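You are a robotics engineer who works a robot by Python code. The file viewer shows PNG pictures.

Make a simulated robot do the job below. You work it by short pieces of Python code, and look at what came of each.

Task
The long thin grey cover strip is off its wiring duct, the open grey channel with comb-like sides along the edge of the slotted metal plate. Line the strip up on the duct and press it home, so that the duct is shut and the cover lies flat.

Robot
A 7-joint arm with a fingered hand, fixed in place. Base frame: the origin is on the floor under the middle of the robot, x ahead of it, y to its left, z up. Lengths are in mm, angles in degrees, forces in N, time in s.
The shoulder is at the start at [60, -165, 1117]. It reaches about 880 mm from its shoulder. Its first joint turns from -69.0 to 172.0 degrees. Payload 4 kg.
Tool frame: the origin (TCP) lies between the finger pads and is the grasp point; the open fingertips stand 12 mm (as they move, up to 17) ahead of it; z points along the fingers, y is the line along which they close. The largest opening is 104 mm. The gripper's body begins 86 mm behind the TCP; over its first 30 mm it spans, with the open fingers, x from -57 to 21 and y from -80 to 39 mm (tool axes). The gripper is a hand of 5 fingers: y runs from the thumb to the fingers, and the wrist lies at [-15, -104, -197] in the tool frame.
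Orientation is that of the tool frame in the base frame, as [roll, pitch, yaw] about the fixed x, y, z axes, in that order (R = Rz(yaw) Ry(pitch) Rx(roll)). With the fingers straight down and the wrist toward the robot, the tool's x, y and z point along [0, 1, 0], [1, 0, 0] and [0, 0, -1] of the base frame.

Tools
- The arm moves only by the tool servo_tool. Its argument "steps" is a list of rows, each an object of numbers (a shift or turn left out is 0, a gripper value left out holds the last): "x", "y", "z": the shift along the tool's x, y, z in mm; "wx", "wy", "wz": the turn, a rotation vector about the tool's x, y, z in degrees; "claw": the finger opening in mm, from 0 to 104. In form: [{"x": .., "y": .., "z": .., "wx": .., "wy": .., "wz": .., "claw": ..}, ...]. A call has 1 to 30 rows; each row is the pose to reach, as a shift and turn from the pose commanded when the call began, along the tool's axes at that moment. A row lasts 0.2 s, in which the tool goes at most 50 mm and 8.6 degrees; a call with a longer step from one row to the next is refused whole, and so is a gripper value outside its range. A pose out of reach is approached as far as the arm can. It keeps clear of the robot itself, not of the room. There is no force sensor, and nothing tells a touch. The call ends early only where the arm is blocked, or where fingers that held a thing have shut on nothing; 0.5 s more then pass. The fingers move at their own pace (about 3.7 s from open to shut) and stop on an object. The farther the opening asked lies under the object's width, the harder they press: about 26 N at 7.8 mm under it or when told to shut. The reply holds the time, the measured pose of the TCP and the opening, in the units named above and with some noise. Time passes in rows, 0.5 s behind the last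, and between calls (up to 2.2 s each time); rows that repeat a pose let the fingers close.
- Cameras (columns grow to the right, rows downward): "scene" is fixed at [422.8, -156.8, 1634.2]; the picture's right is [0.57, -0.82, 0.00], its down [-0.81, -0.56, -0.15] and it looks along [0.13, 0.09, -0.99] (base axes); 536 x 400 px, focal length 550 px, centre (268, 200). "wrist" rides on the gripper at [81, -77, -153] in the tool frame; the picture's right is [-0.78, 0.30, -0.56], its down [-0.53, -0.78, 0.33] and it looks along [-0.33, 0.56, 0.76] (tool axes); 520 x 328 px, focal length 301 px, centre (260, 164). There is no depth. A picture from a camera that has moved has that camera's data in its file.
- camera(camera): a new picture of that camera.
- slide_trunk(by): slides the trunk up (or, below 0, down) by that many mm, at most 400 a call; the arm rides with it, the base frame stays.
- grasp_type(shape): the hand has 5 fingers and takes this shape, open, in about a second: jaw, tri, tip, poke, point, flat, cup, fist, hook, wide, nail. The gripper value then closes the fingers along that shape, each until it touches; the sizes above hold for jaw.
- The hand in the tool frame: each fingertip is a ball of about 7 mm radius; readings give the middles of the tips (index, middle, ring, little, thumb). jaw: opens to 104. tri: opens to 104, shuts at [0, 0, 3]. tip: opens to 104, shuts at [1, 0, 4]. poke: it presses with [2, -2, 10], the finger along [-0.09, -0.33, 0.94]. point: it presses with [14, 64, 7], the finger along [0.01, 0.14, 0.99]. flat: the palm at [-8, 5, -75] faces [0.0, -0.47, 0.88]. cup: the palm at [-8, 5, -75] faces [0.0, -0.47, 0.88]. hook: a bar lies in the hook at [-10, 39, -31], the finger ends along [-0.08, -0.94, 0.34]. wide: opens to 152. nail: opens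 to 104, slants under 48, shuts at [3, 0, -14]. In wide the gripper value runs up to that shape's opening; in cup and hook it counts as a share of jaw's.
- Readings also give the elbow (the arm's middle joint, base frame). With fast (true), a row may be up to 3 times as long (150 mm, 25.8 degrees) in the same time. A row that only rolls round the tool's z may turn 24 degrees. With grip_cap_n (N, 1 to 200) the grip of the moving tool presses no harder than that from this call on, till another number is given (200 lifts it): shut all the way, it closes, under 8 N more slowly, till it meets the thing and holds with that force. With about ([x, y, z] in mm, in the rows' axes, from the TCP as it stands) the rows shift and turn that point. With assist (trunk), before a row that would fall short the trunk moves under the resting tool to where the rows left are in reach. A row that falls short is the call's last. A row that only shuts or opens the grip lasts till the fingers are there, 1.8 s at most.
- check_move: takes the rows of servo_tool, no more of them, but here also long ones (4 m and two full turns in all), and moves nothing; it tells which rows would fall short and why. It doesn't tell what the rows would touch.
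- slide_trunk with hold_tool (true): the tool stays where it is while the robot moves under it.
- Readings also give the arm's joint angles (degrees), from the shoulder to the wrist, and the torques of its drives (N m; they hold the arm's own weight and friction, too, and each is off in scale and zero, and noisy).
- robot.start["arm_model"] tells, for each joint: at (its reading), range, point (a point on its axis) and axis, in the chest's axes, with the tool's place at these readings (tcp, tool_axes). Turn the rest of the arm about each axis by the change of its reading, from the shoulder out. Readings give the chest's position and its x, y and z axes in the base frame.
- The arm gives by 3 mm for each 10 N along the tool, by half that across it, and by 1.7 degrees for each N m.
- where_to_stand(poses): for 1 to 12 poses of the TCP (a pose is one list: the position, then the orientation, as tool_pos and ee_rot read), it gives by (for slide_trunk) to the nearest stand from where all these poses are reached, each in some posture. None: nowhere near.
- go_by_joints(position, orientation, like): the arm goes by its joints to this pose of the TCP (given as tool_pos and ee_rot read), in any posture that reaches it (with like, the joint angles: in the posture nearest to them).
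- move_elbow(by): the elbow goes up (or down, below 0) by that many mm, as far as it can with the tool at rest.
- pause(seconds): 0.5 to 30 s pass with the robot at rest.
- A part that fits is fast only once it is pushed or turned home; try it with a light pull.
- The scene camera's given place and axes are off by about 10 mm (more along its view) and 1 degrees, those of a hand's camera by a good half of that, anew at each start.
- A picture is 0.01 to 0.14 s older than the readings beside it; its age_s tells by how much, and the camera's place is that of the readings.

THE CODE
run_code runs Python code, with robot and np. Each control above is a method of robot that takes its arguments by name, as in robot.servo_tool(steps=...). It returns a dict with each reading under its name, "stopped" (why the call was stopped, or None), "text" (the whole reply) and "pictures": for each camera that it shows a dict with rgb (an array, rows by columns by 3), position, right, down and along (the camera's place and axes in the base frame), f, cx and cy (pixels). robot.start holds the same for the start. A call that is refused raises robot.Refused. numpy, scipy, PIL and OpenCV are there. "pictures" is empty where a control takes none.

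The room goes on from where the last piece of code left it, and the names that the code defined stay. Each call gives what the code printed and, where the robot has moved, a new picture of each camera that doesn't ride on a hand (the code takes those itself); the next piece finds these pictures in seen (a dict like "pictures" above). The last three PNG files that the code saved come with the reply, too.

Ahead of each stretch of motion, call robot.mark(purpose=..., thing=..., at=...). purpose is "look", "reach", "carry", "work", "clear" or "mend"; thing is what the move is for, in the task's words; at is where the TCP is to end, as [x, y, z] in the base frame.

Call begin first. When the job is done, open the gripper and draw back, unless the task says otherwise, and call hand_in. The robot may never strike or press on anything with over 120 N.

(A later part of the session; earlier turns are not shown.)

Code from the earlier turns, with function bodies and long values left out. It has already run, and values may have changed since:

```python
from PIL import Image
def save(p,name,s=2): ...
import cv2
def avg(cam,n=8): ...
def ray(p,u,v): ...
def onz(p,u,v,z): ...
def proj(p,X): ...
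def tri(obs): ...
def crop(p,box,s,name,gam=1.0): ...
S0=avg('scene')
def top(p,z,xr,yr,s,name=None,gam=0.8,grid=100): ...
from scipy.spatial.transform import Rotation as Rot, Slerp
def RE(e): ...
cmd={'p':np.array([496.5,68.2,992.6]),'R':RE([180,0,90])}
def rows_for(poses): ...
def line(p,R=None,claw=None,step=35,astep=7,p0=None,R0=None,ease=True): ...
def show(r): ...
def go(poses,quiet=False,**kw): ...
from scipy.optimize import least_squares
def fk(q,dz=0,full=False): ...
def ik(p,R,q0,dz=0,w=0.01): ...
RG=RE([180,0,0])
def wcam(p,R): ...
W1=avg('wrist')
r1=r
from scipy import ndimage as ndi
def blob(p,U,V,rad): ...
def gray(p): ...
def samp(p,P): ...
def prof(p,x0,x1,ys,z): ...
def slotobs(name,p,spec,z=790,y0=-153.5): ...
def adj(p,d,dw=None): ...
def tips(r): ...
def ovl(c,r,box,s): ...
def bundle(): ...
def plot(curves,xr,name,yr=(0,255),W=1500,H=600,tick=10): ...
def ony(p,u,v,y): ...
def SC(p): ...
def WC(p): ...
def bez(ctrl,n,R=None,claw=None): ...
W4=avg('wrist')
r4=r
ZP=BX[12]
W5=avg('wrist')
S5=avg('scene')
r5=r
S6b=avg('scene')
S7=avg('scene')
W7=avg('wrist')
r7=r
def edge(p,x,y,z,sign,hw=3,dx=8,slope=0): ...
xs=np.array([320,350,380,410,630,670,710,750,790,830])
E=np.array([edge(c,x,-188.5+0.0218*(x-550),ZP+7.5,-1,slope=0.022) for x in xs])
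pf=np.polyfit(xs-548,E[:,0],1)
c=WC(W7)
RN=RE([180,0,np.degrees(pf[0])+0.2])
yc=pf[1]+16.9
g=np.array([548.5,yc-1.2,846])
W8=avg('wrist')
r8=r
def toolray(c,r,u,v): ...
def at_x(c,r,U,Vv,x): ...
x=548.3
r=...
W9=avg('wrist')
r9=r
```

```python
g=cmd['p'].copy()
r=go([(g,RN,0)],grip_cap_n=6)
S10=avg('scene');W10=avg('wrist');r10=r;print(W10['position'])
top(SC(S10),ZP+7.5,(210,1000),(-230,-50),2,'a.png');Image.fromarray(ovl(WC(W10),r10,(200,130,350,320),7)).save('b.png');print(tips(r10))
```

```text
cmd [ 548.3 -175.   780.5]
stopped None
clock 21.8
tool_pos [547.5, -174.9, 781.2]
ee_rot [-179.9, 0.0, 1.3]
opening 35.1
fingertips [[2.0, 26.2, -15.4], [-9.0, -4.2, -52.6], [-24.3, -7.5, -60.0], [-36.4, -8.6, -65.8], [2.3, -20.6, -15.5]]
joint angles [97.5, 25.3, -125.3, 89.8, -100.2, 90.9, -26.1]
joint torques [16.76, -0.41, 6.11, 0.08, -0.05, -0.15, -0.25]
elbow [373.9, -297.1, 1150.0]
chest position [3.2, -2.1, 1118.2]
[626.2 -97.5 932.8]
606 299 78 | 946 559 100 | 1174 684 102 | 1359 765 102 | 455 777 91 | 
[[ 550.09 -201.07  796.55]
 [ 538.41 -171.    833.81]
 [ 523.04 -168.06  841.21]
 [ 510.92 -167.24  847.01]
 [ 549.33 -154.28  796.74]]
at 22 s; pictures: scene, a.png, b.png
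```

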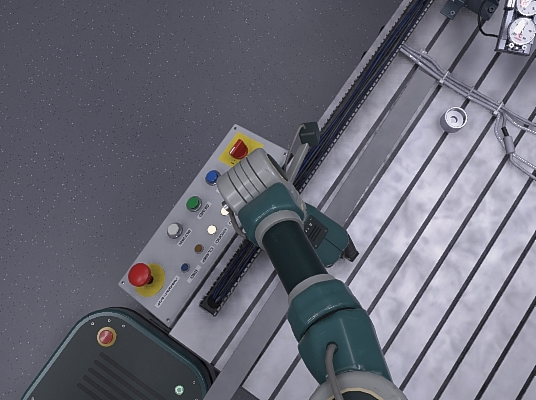

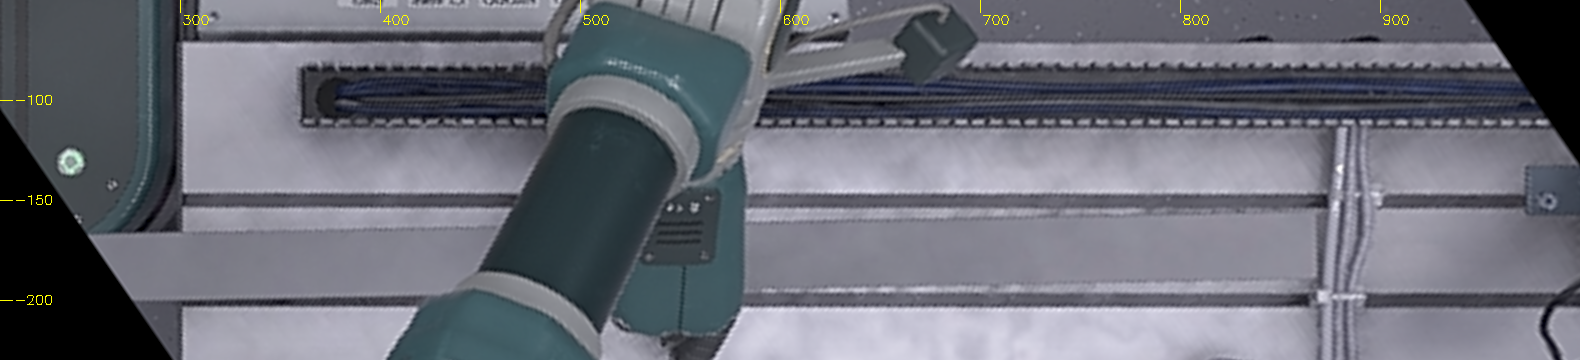

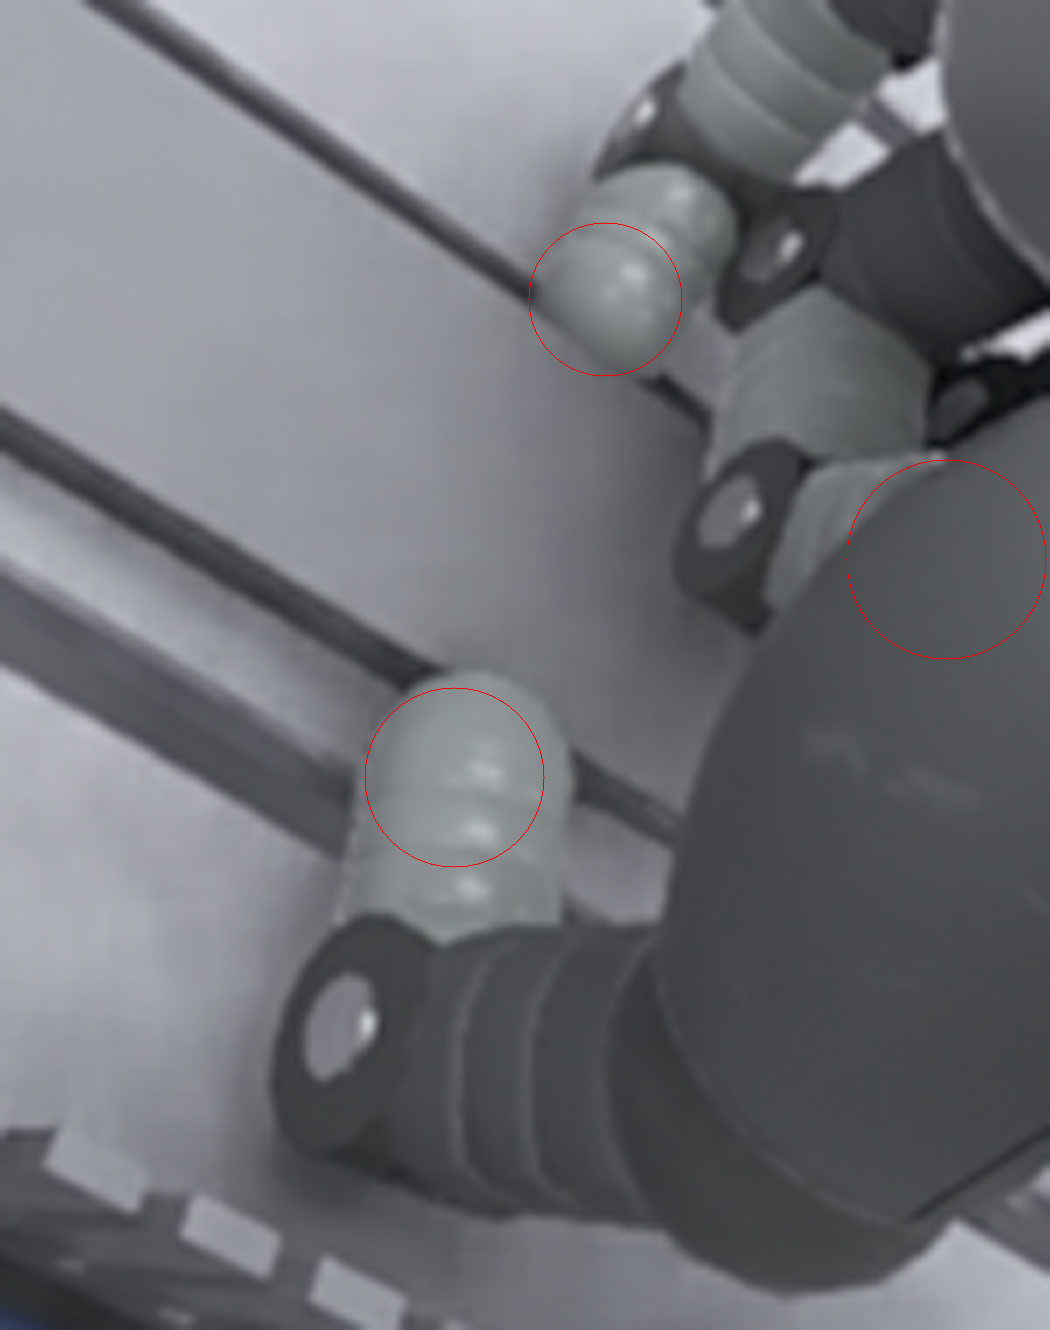

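```python
robot.mark(purpose='carry',thing='cover strip',at=[680,-96,816])
g=cmd['p'].copy()
r=go([(g+[0,0,h],RN,None) for h in (3,8,15,20)])
S11=avg('scene');W11=avg('wrist');r11=r;print(W11['position'])
top(SC(S11),ZP+7.5+19,(210,1000),(-230,-50),2,'a.png');Image.fromarray(ovl(WC(W11),r11,(200,130,350,320),7)).save('b.png');print(tips(r11));save(W11,'w.png',3)
```

```text
cmd [ 548.3 -175.   800.5]
stopped None
clock 23.0
tool_pos [546.2, -173.7, 799.3]
ee_rot [-179.7, 0.1, 1.3]
opening 32.3
fingertips [[2.5, 23.8, -14.6], [-9.3, -1.9, -57.9], [-24.8, -4.1, -65.0], [-36.3, -5.6, -69.9], [1.6, -21.1, -14.8]]
joint angles [99.5, 26.2, -124.5, 91.2, -99.1, 92.3, -26.7]
joint torques [18.76, 0.51, 6.54, -0.96, -0.35, 0.76, -0.21]
elbow [370.8, -300.1, 1157.5]
chest position [2.5, -1.2, 1118.0]
[627.6 -97.8 951.1]
609 344 78 | 1036 547 102 | 1267 662 103 | 1438 748 103 | 476 814 90 | 
[[ 549.27 -197.51  813.77]
 [ 536.97 -172.31  857.23]
 [ 521.43 -170.5   864.36]
 [ 509.91 -169.29  869.29]
 [ 547.35 -152.65  814.21]]
at 23 s; pictures: scene, a.png, b.png, w.png
```

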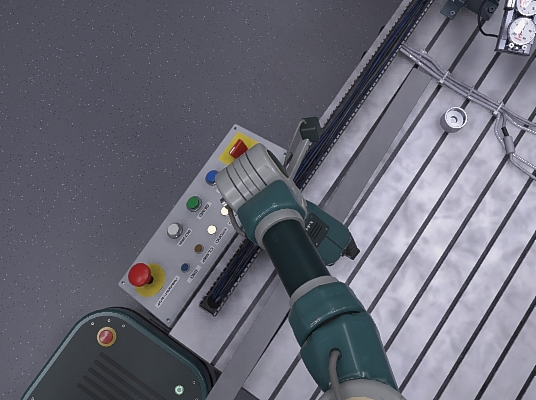

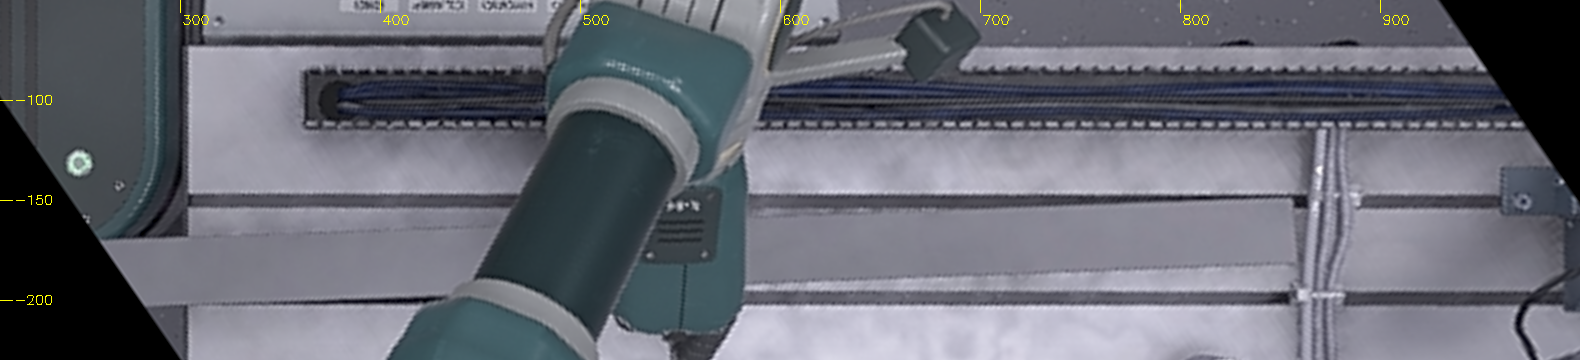

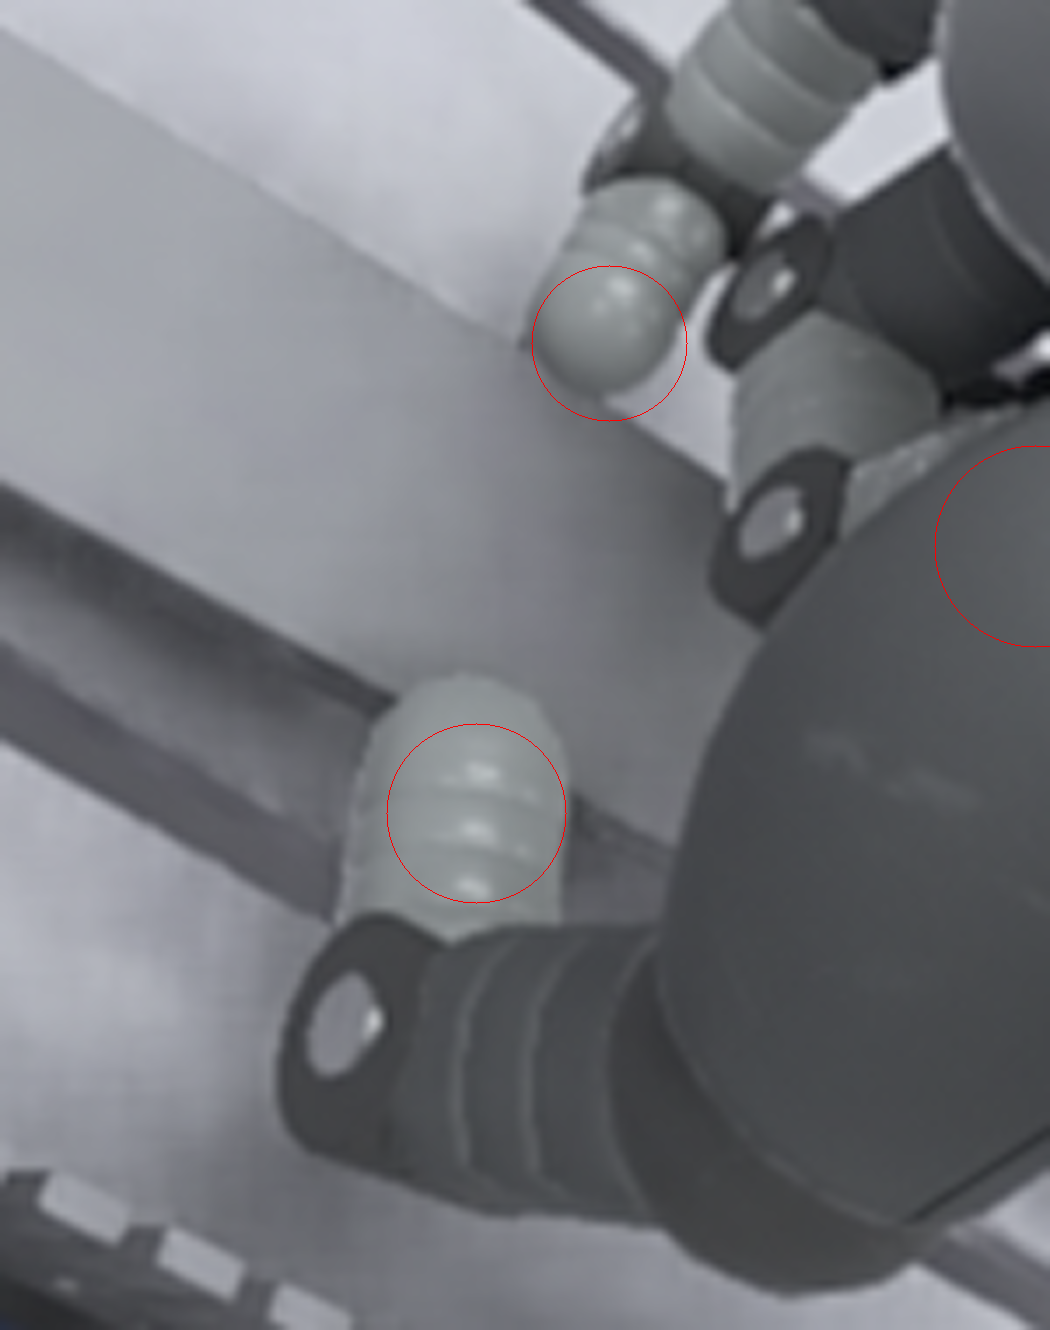

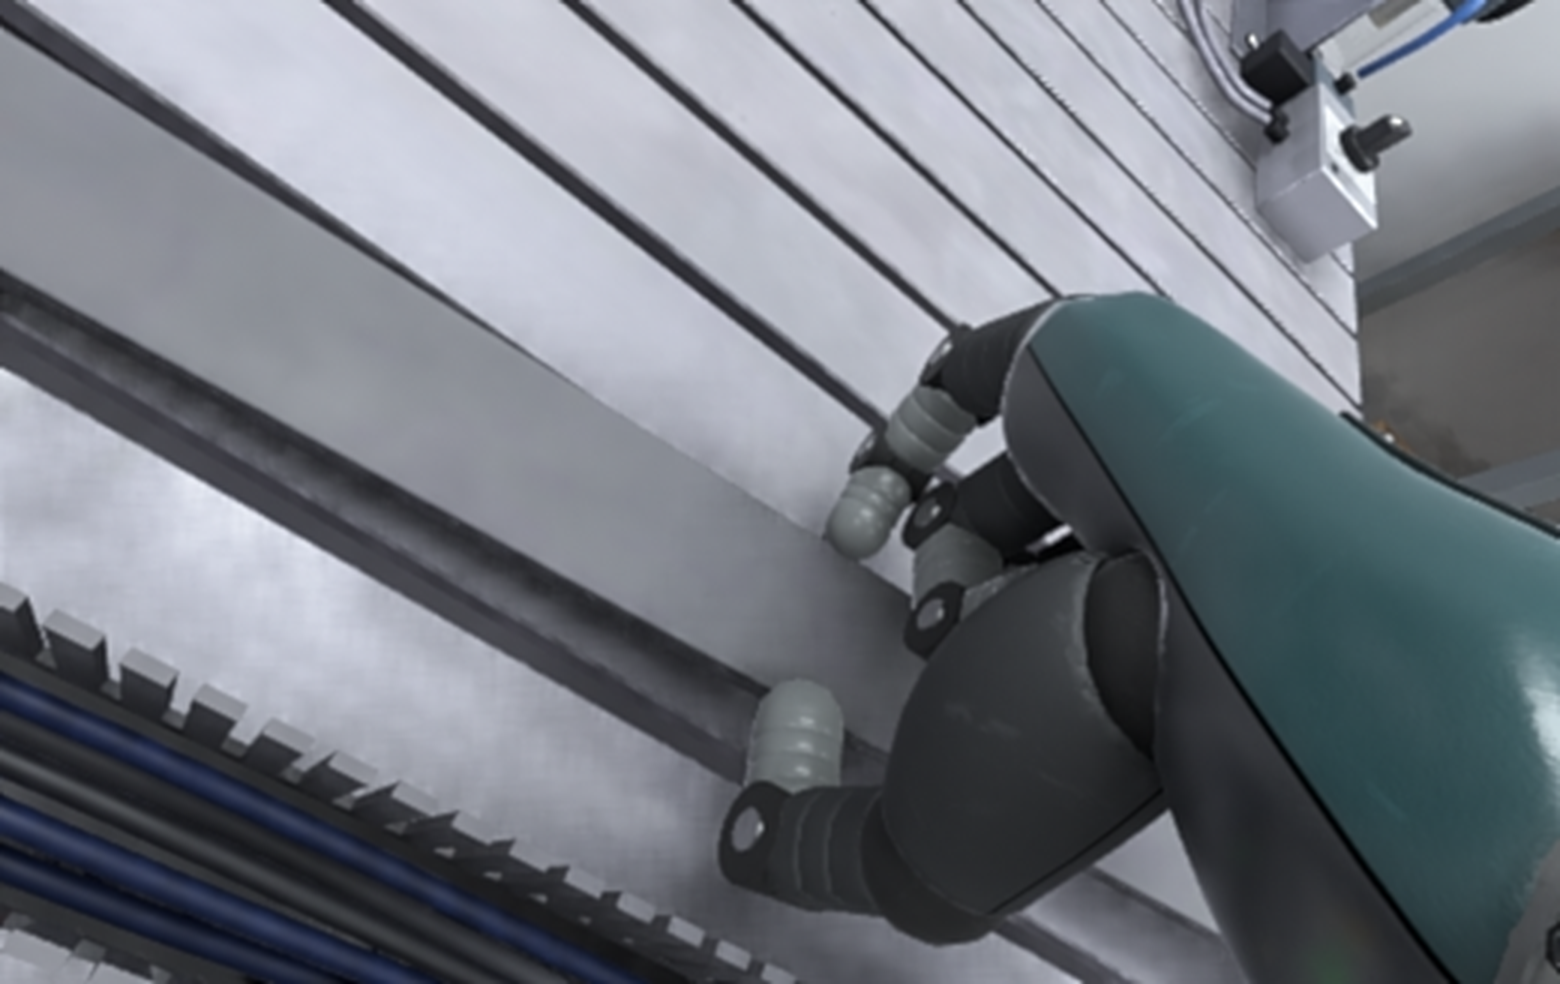

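```python
SW=33.9
def strip_pts(th,s,t,h=0):
    # th: x,y,z of top-face centre, yaw, pitch(far end up +), roll(left side up +)
    R=Rot.from_euler('ZYX',[th[3],-th[4],th[5]],degrees=True).as_matrix()
    s,t,h=np.broadcast_arrays(s,t,h)
    return np.stack([s,t,h],-1)@R.T+th[:3]
def find_edges(c,th,ss,side,sign,hw,ds=5):
    out=[]
    for s in ss:
        ts=np.arange(-hw-2,hw+2.01,0.1);S_,T_=np.meshgrid(np.arange(s-ds,s+ds,0.5),ts)
        g=samp(c,strip_pts(th,S_,side*SW/2+T_)).mean(1)
        if np.isnan(g).any(): continue
        d=ndi.gaussian_filter1d(g,4,order=1)*10;d=np.abs(d) if sign==0 else d*sign
        d[:20]=0;d[-20:]=0;i=np.argmax(d)
        if d[i]>3 and 20<i<len(d)-21: out.append((c,side,proj(c,strip_pts(th,s,side*SW/2+ts[i])),s,d[i]))
    return out
def fit_strip(th,E,pri=(20,5,10),verbose=True):
    def f(x):
        t=np.r_[th[0],x];r=[]
        for c,side,uv,s,_ in E:
            a,b=proj(c,strip_pts(t,np.array([s-10,s+10.]),side*SW/2));n=(b-a)/np.linalg.norm(b-a)
            r.append((n[0]*(uv-a)[1]-n[1]*(uv-a)[0])/0.2)
        return np.r_[r,(x[1]-th[2])/pri[0],(x[3]-th[4])/pri[1],(x[4]-th[5])/pri[2]]
    s=least_squares(f,th[1:],loss='cauchy');sd=np.sqrt(np.diag(np.linalg.pinv(s.jac.T@s.jac)))
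    t=np.r_[th[0],s.x]
    if verbose: print('pose',t,'sd',sd,'n',len(E),'outl',int((abs(s.fun)>2.5).sum()),'med',np.median(abs(s.fun)).round(2))
    return t
def draw(c,th,E,name,s=3,L=636):
    a=cv2.resize(np.clip(c['rgb'],0,255).astype(np.uint8),None,fx=s,fy=s,interpolation=cv2.INTER_CUBIC)
    for side in (-1,1):
        X=strip_pts(th,np.linspace(-L/2,L/2,120),side*SW/2);X=X[(X-c['position'])@c['along']>30]
        for u,v in proj(c,X)*s: cv2.circle(a,(int(u),int(v)),1,(0,255,0),-1)
    for cc,side,uv,_,_ in E:
        if cc is c: cv2.circle(a,(int(uv[0]*s),int(uv[1]*s)),4,(255,0,0),1)
    Image.fromarray(a).save(name)
cs,cw=SC(S11),WC(W11)
th=np.array([548.5,-176.2,811,2.0,-2.0,0])
for hw in (4,2,1.2):
    E=find_edges(cs,th,[-265,-255,-220,-190,-160,-130,80,120,160,200,240,280],1,0,min(hw,2))+find_edges(cs,th,[-255,80,120,160,200,240,280],-1,0,min(hw,2))
    E+=find_edges(cw,th,range(20,140,12),1,-1,hw)+find_edges(cw,th,list(range(20,70,10))+[-12],-1,-1,hw)+find_edges(cw,th,range(90,160,12),-1,1,hw)
    th=fit_strip(th,E)
draw(cw,th,E,'a.png');draw(cs,th,E,'b.png');th11=th
print(strip_pts(th,np.array([-318,318.]),0))
```

```text
pose [ 548.5  -176.44  811.17    1.98   -2.79   -2.14] sd [0.12 0.26 0.03 0.1  0.28] n 40 outl 2 med 0.36
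pose [ 548.5  -176.46  811.07    1.98   -2.76   -2.12] sd [0.13 0.27 0.04 0.1  0.26] n 41 outl 2 med 0.26
pose [ 548.5  -176.46  811.12    1.98   -2.79   -2.19] sd [0.11 0.24 0.03 0.09 0.26] n 40 outl 1 med 0.24
[[ 231.07 -187.43  826.59]
 [ 865.93 -165.48  795.66]]
at 23 s; pictures: a.png, b.png
```

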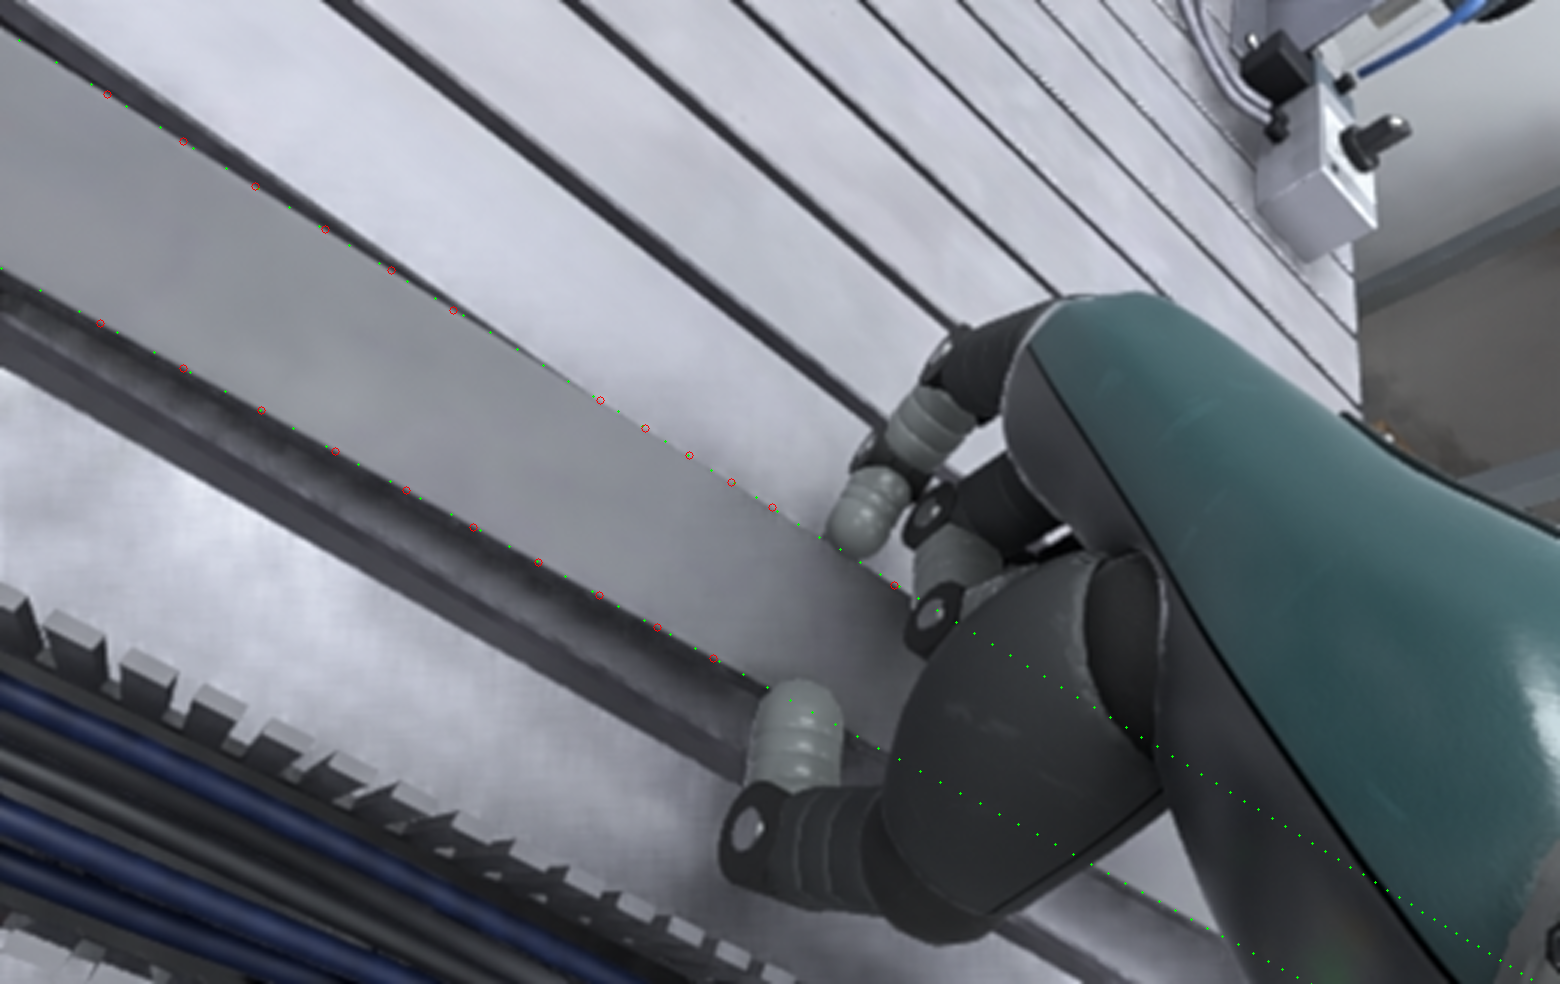

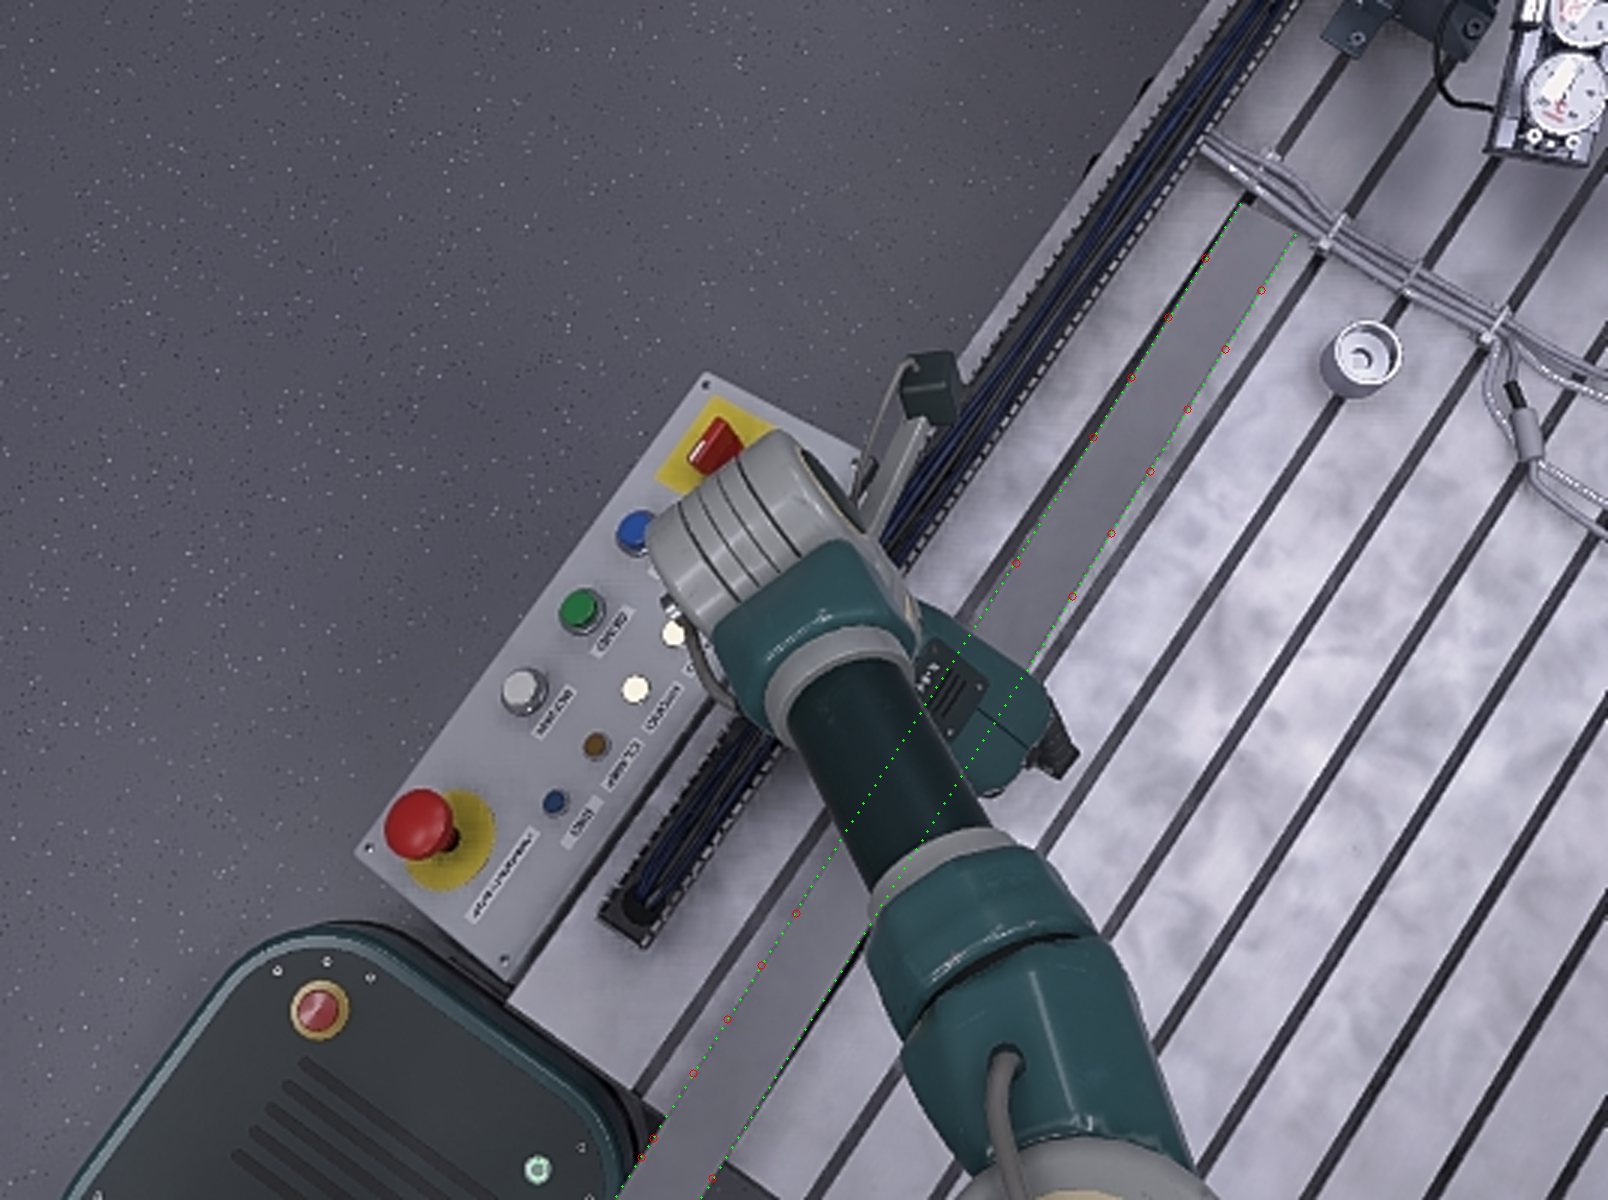

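```python
ims=[top(SC(S),ZP+7.5,(835,905),(-215,-135),7,grid=20) for S in (S0,S5,S6b,S7,S10,S11)]
Image.fromarray(np.vstack([np.hstack(ims[:3]),np.hstack(ims[3:])])).save('a.png')
def xprof(c,xs,y0,y1,z):
    X,Y=np.meshgrid(xs,np.arange(y0,y1,0.5));return samp(c,np.stack([X,Y,np.full_like(X,z)],-1)).mean(0)
xs=np.arange(850,890,0.1)
plot([(xs,xprof(SC(S),xs,-170,-158,ZP+7.5)) for S in (S0,S5,S6b,S7,S10,S11)],(850,890),'b.png',tick=2,yr=(60,200))
W11b=avg('wrist');print(np.abs(gray(W11b)/gray(W11b).mean()-gray(W11)/gray(W11).mean()).max())
ims=[]
for W_ in (W9,W10,W11b):
    a=np.clip(W_['rgb'],0,255)[150:260,240:310];ims.append(cv2.resize((255*np.clip(a/170,0,1)**0.8).astype(np.uint8),None,fx=8,fy=8,interpolation=cv2.INTER_CUBIC))
Image.fromarray(np.hstack(ims)).save('c.png')
```

```text
0.013794519845299336
at 23 s; pictures: a.png, b.png, c.png
```

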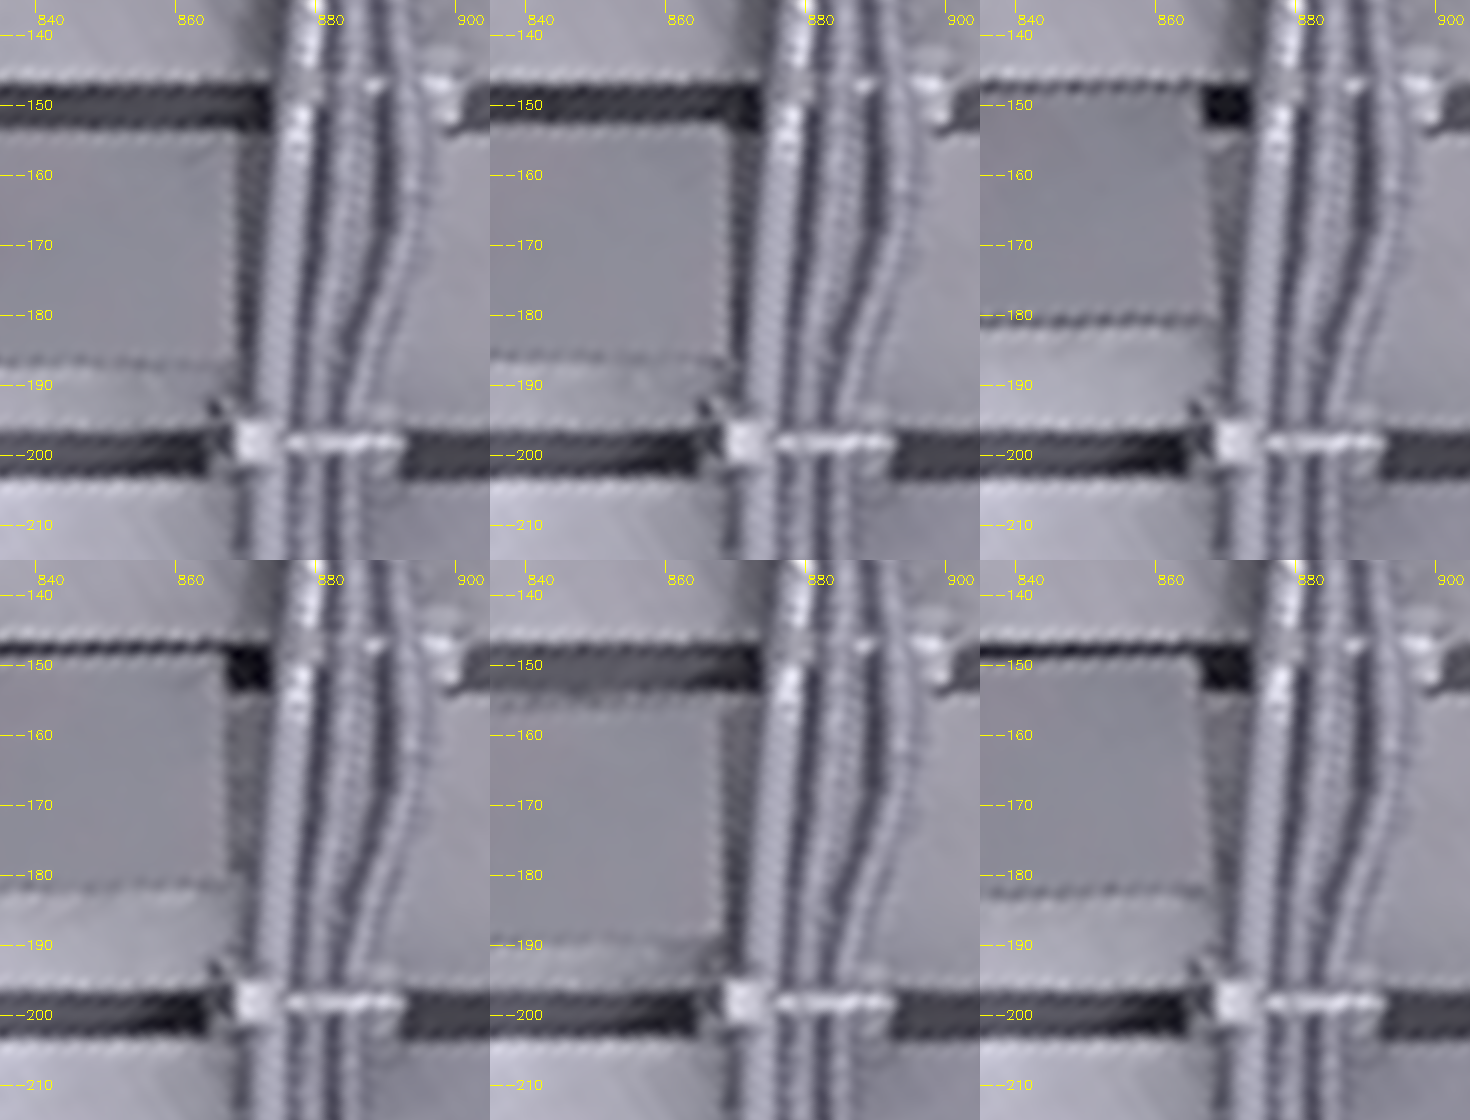

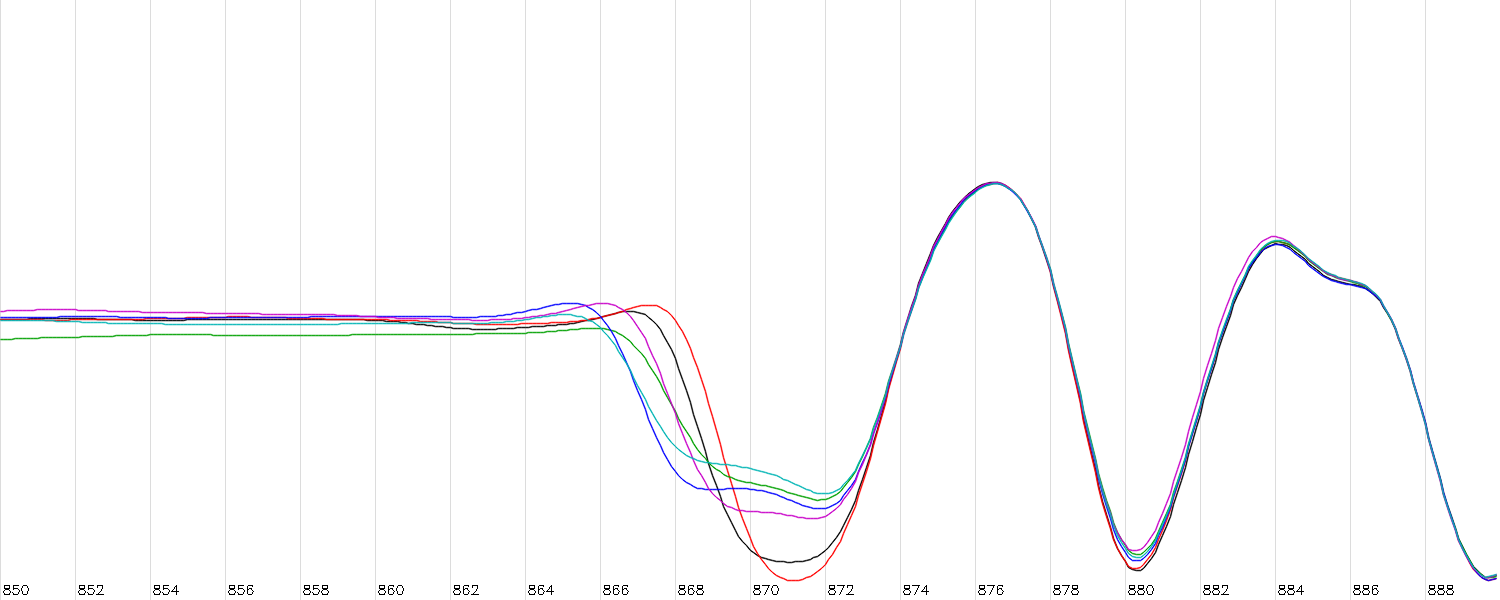

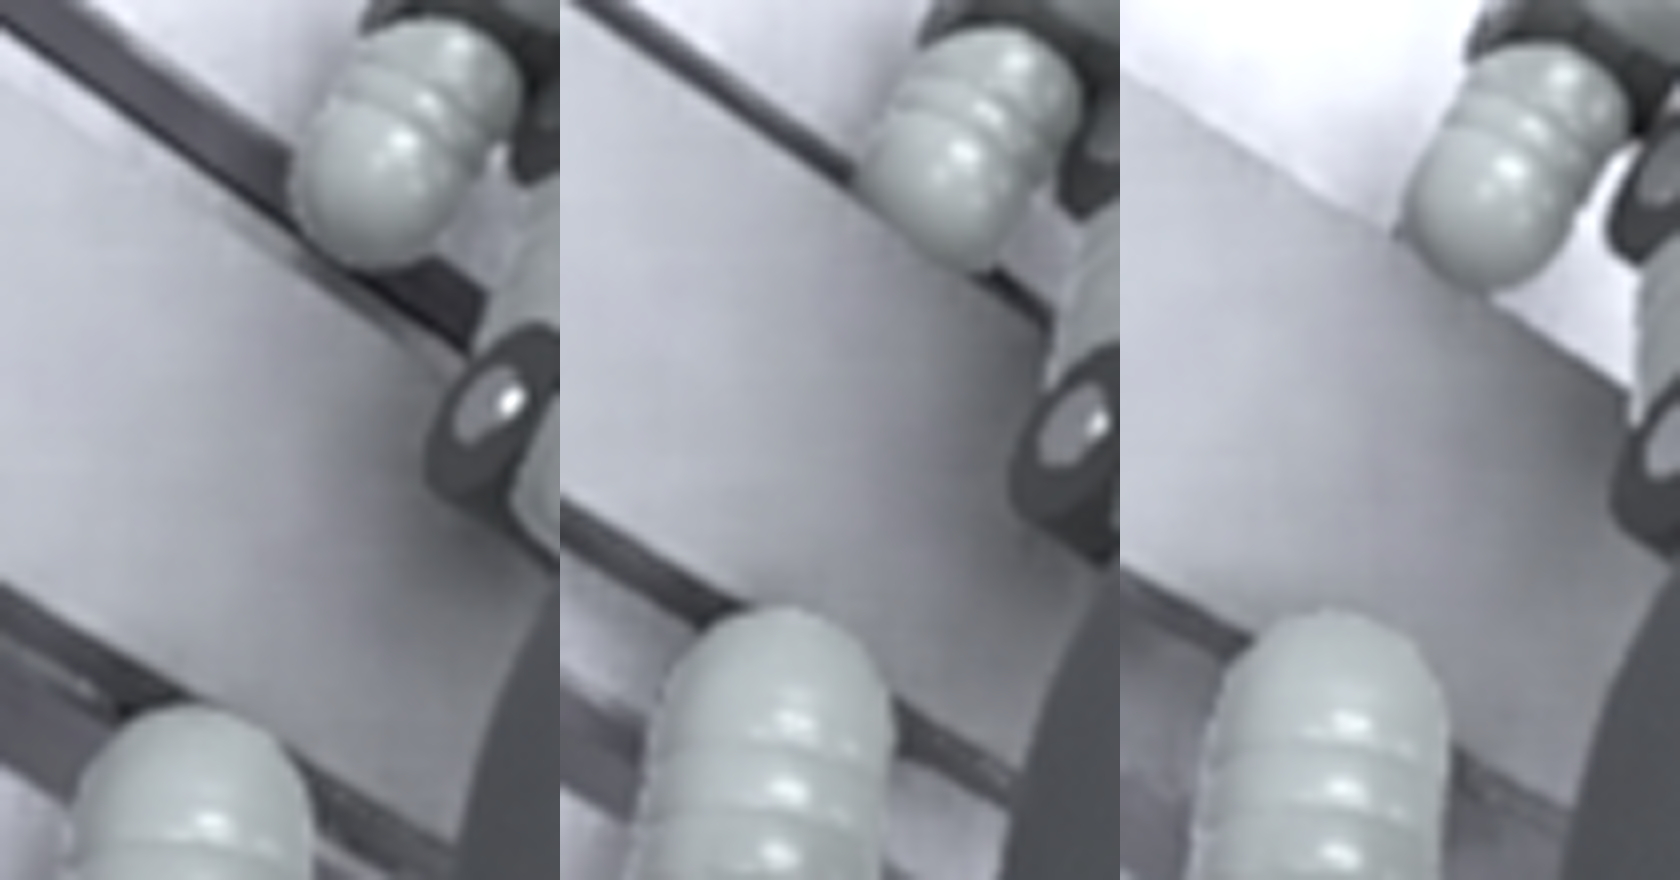

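```python
def track(th,cs,cw,sl,sr,wl=range(20,140,12),wr=list(range(20,160,12))+[-12],hws=(5,2.5,1.2)):
    for hw in hws:
        E=find_edges(cs,th,sl,1,0,min(hw,2.5))+find_edges(cs,th,sr,-1,0,min(hw,2.5))
        E+=find_edges(cw,th,wl,1,-1,hw)+find_edges(cw,th,wr,-1,0,hw)
        th=fit_strip(th,E,verbose=hw==hws[-1])
    draw(cw,th,E,'a.png');draw(cs,th,E,'b.png');print(strip_pts(th,np.array([-319,319.]),0))
    return th
g=cmd['p'].copy()
r=go([(g+[0,0,h],RN,None) for h in (3,8,13,15)])
S12=avg('scene',4);W12=avg('wrist',4);r12=r;print(W12['position'])
th12=track(th11+[0,0,15,0,0,0],SC(S12),WC(W12),[-265,-255,-220,-190,-160,-130,80,120,160,200,240,280],[-255,80,120,160,200,240,280])
```

```text
cmd [ 548.3 -175.   815.5]
stopped None
clock 24.1
tool_pos [546.7, -173.8, 815.6]
ee_rot [-179.7, 0.1, 1.3]
opening 32.3
fingertips [[2.5, 23.8, -14.6], [-9.3, -1.9, -57.9], [-24.8, -4.1, -65.0], [-36.3, -5.6, -69.9], [1.6, -21.1, -14.8]]
joint angles [101.1, 26.7, -123.9, 92.1, -98.2, 93.5, -27.3]
joint torques [18.56, 1.33, 6.82, -0.44, -0.42, 0.77, -0.12]
elbow [369.6, -303.0, 1166.4]
chest position [2.6, -1.2, 1118.0]
[626.8 -95.6 967. ]
pose [ 548.5  -176.43  822.79    1.91   -5.34   -5.15] sd [0.12 0.28 0.03 0.12 0.32] n 39 outl 1 med 0.11
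[[ 231.06 -187.    852.46]
 [ 865.94 -165.87  793.12]]
at 24 s; pictures: scene, a.png, b.png
```

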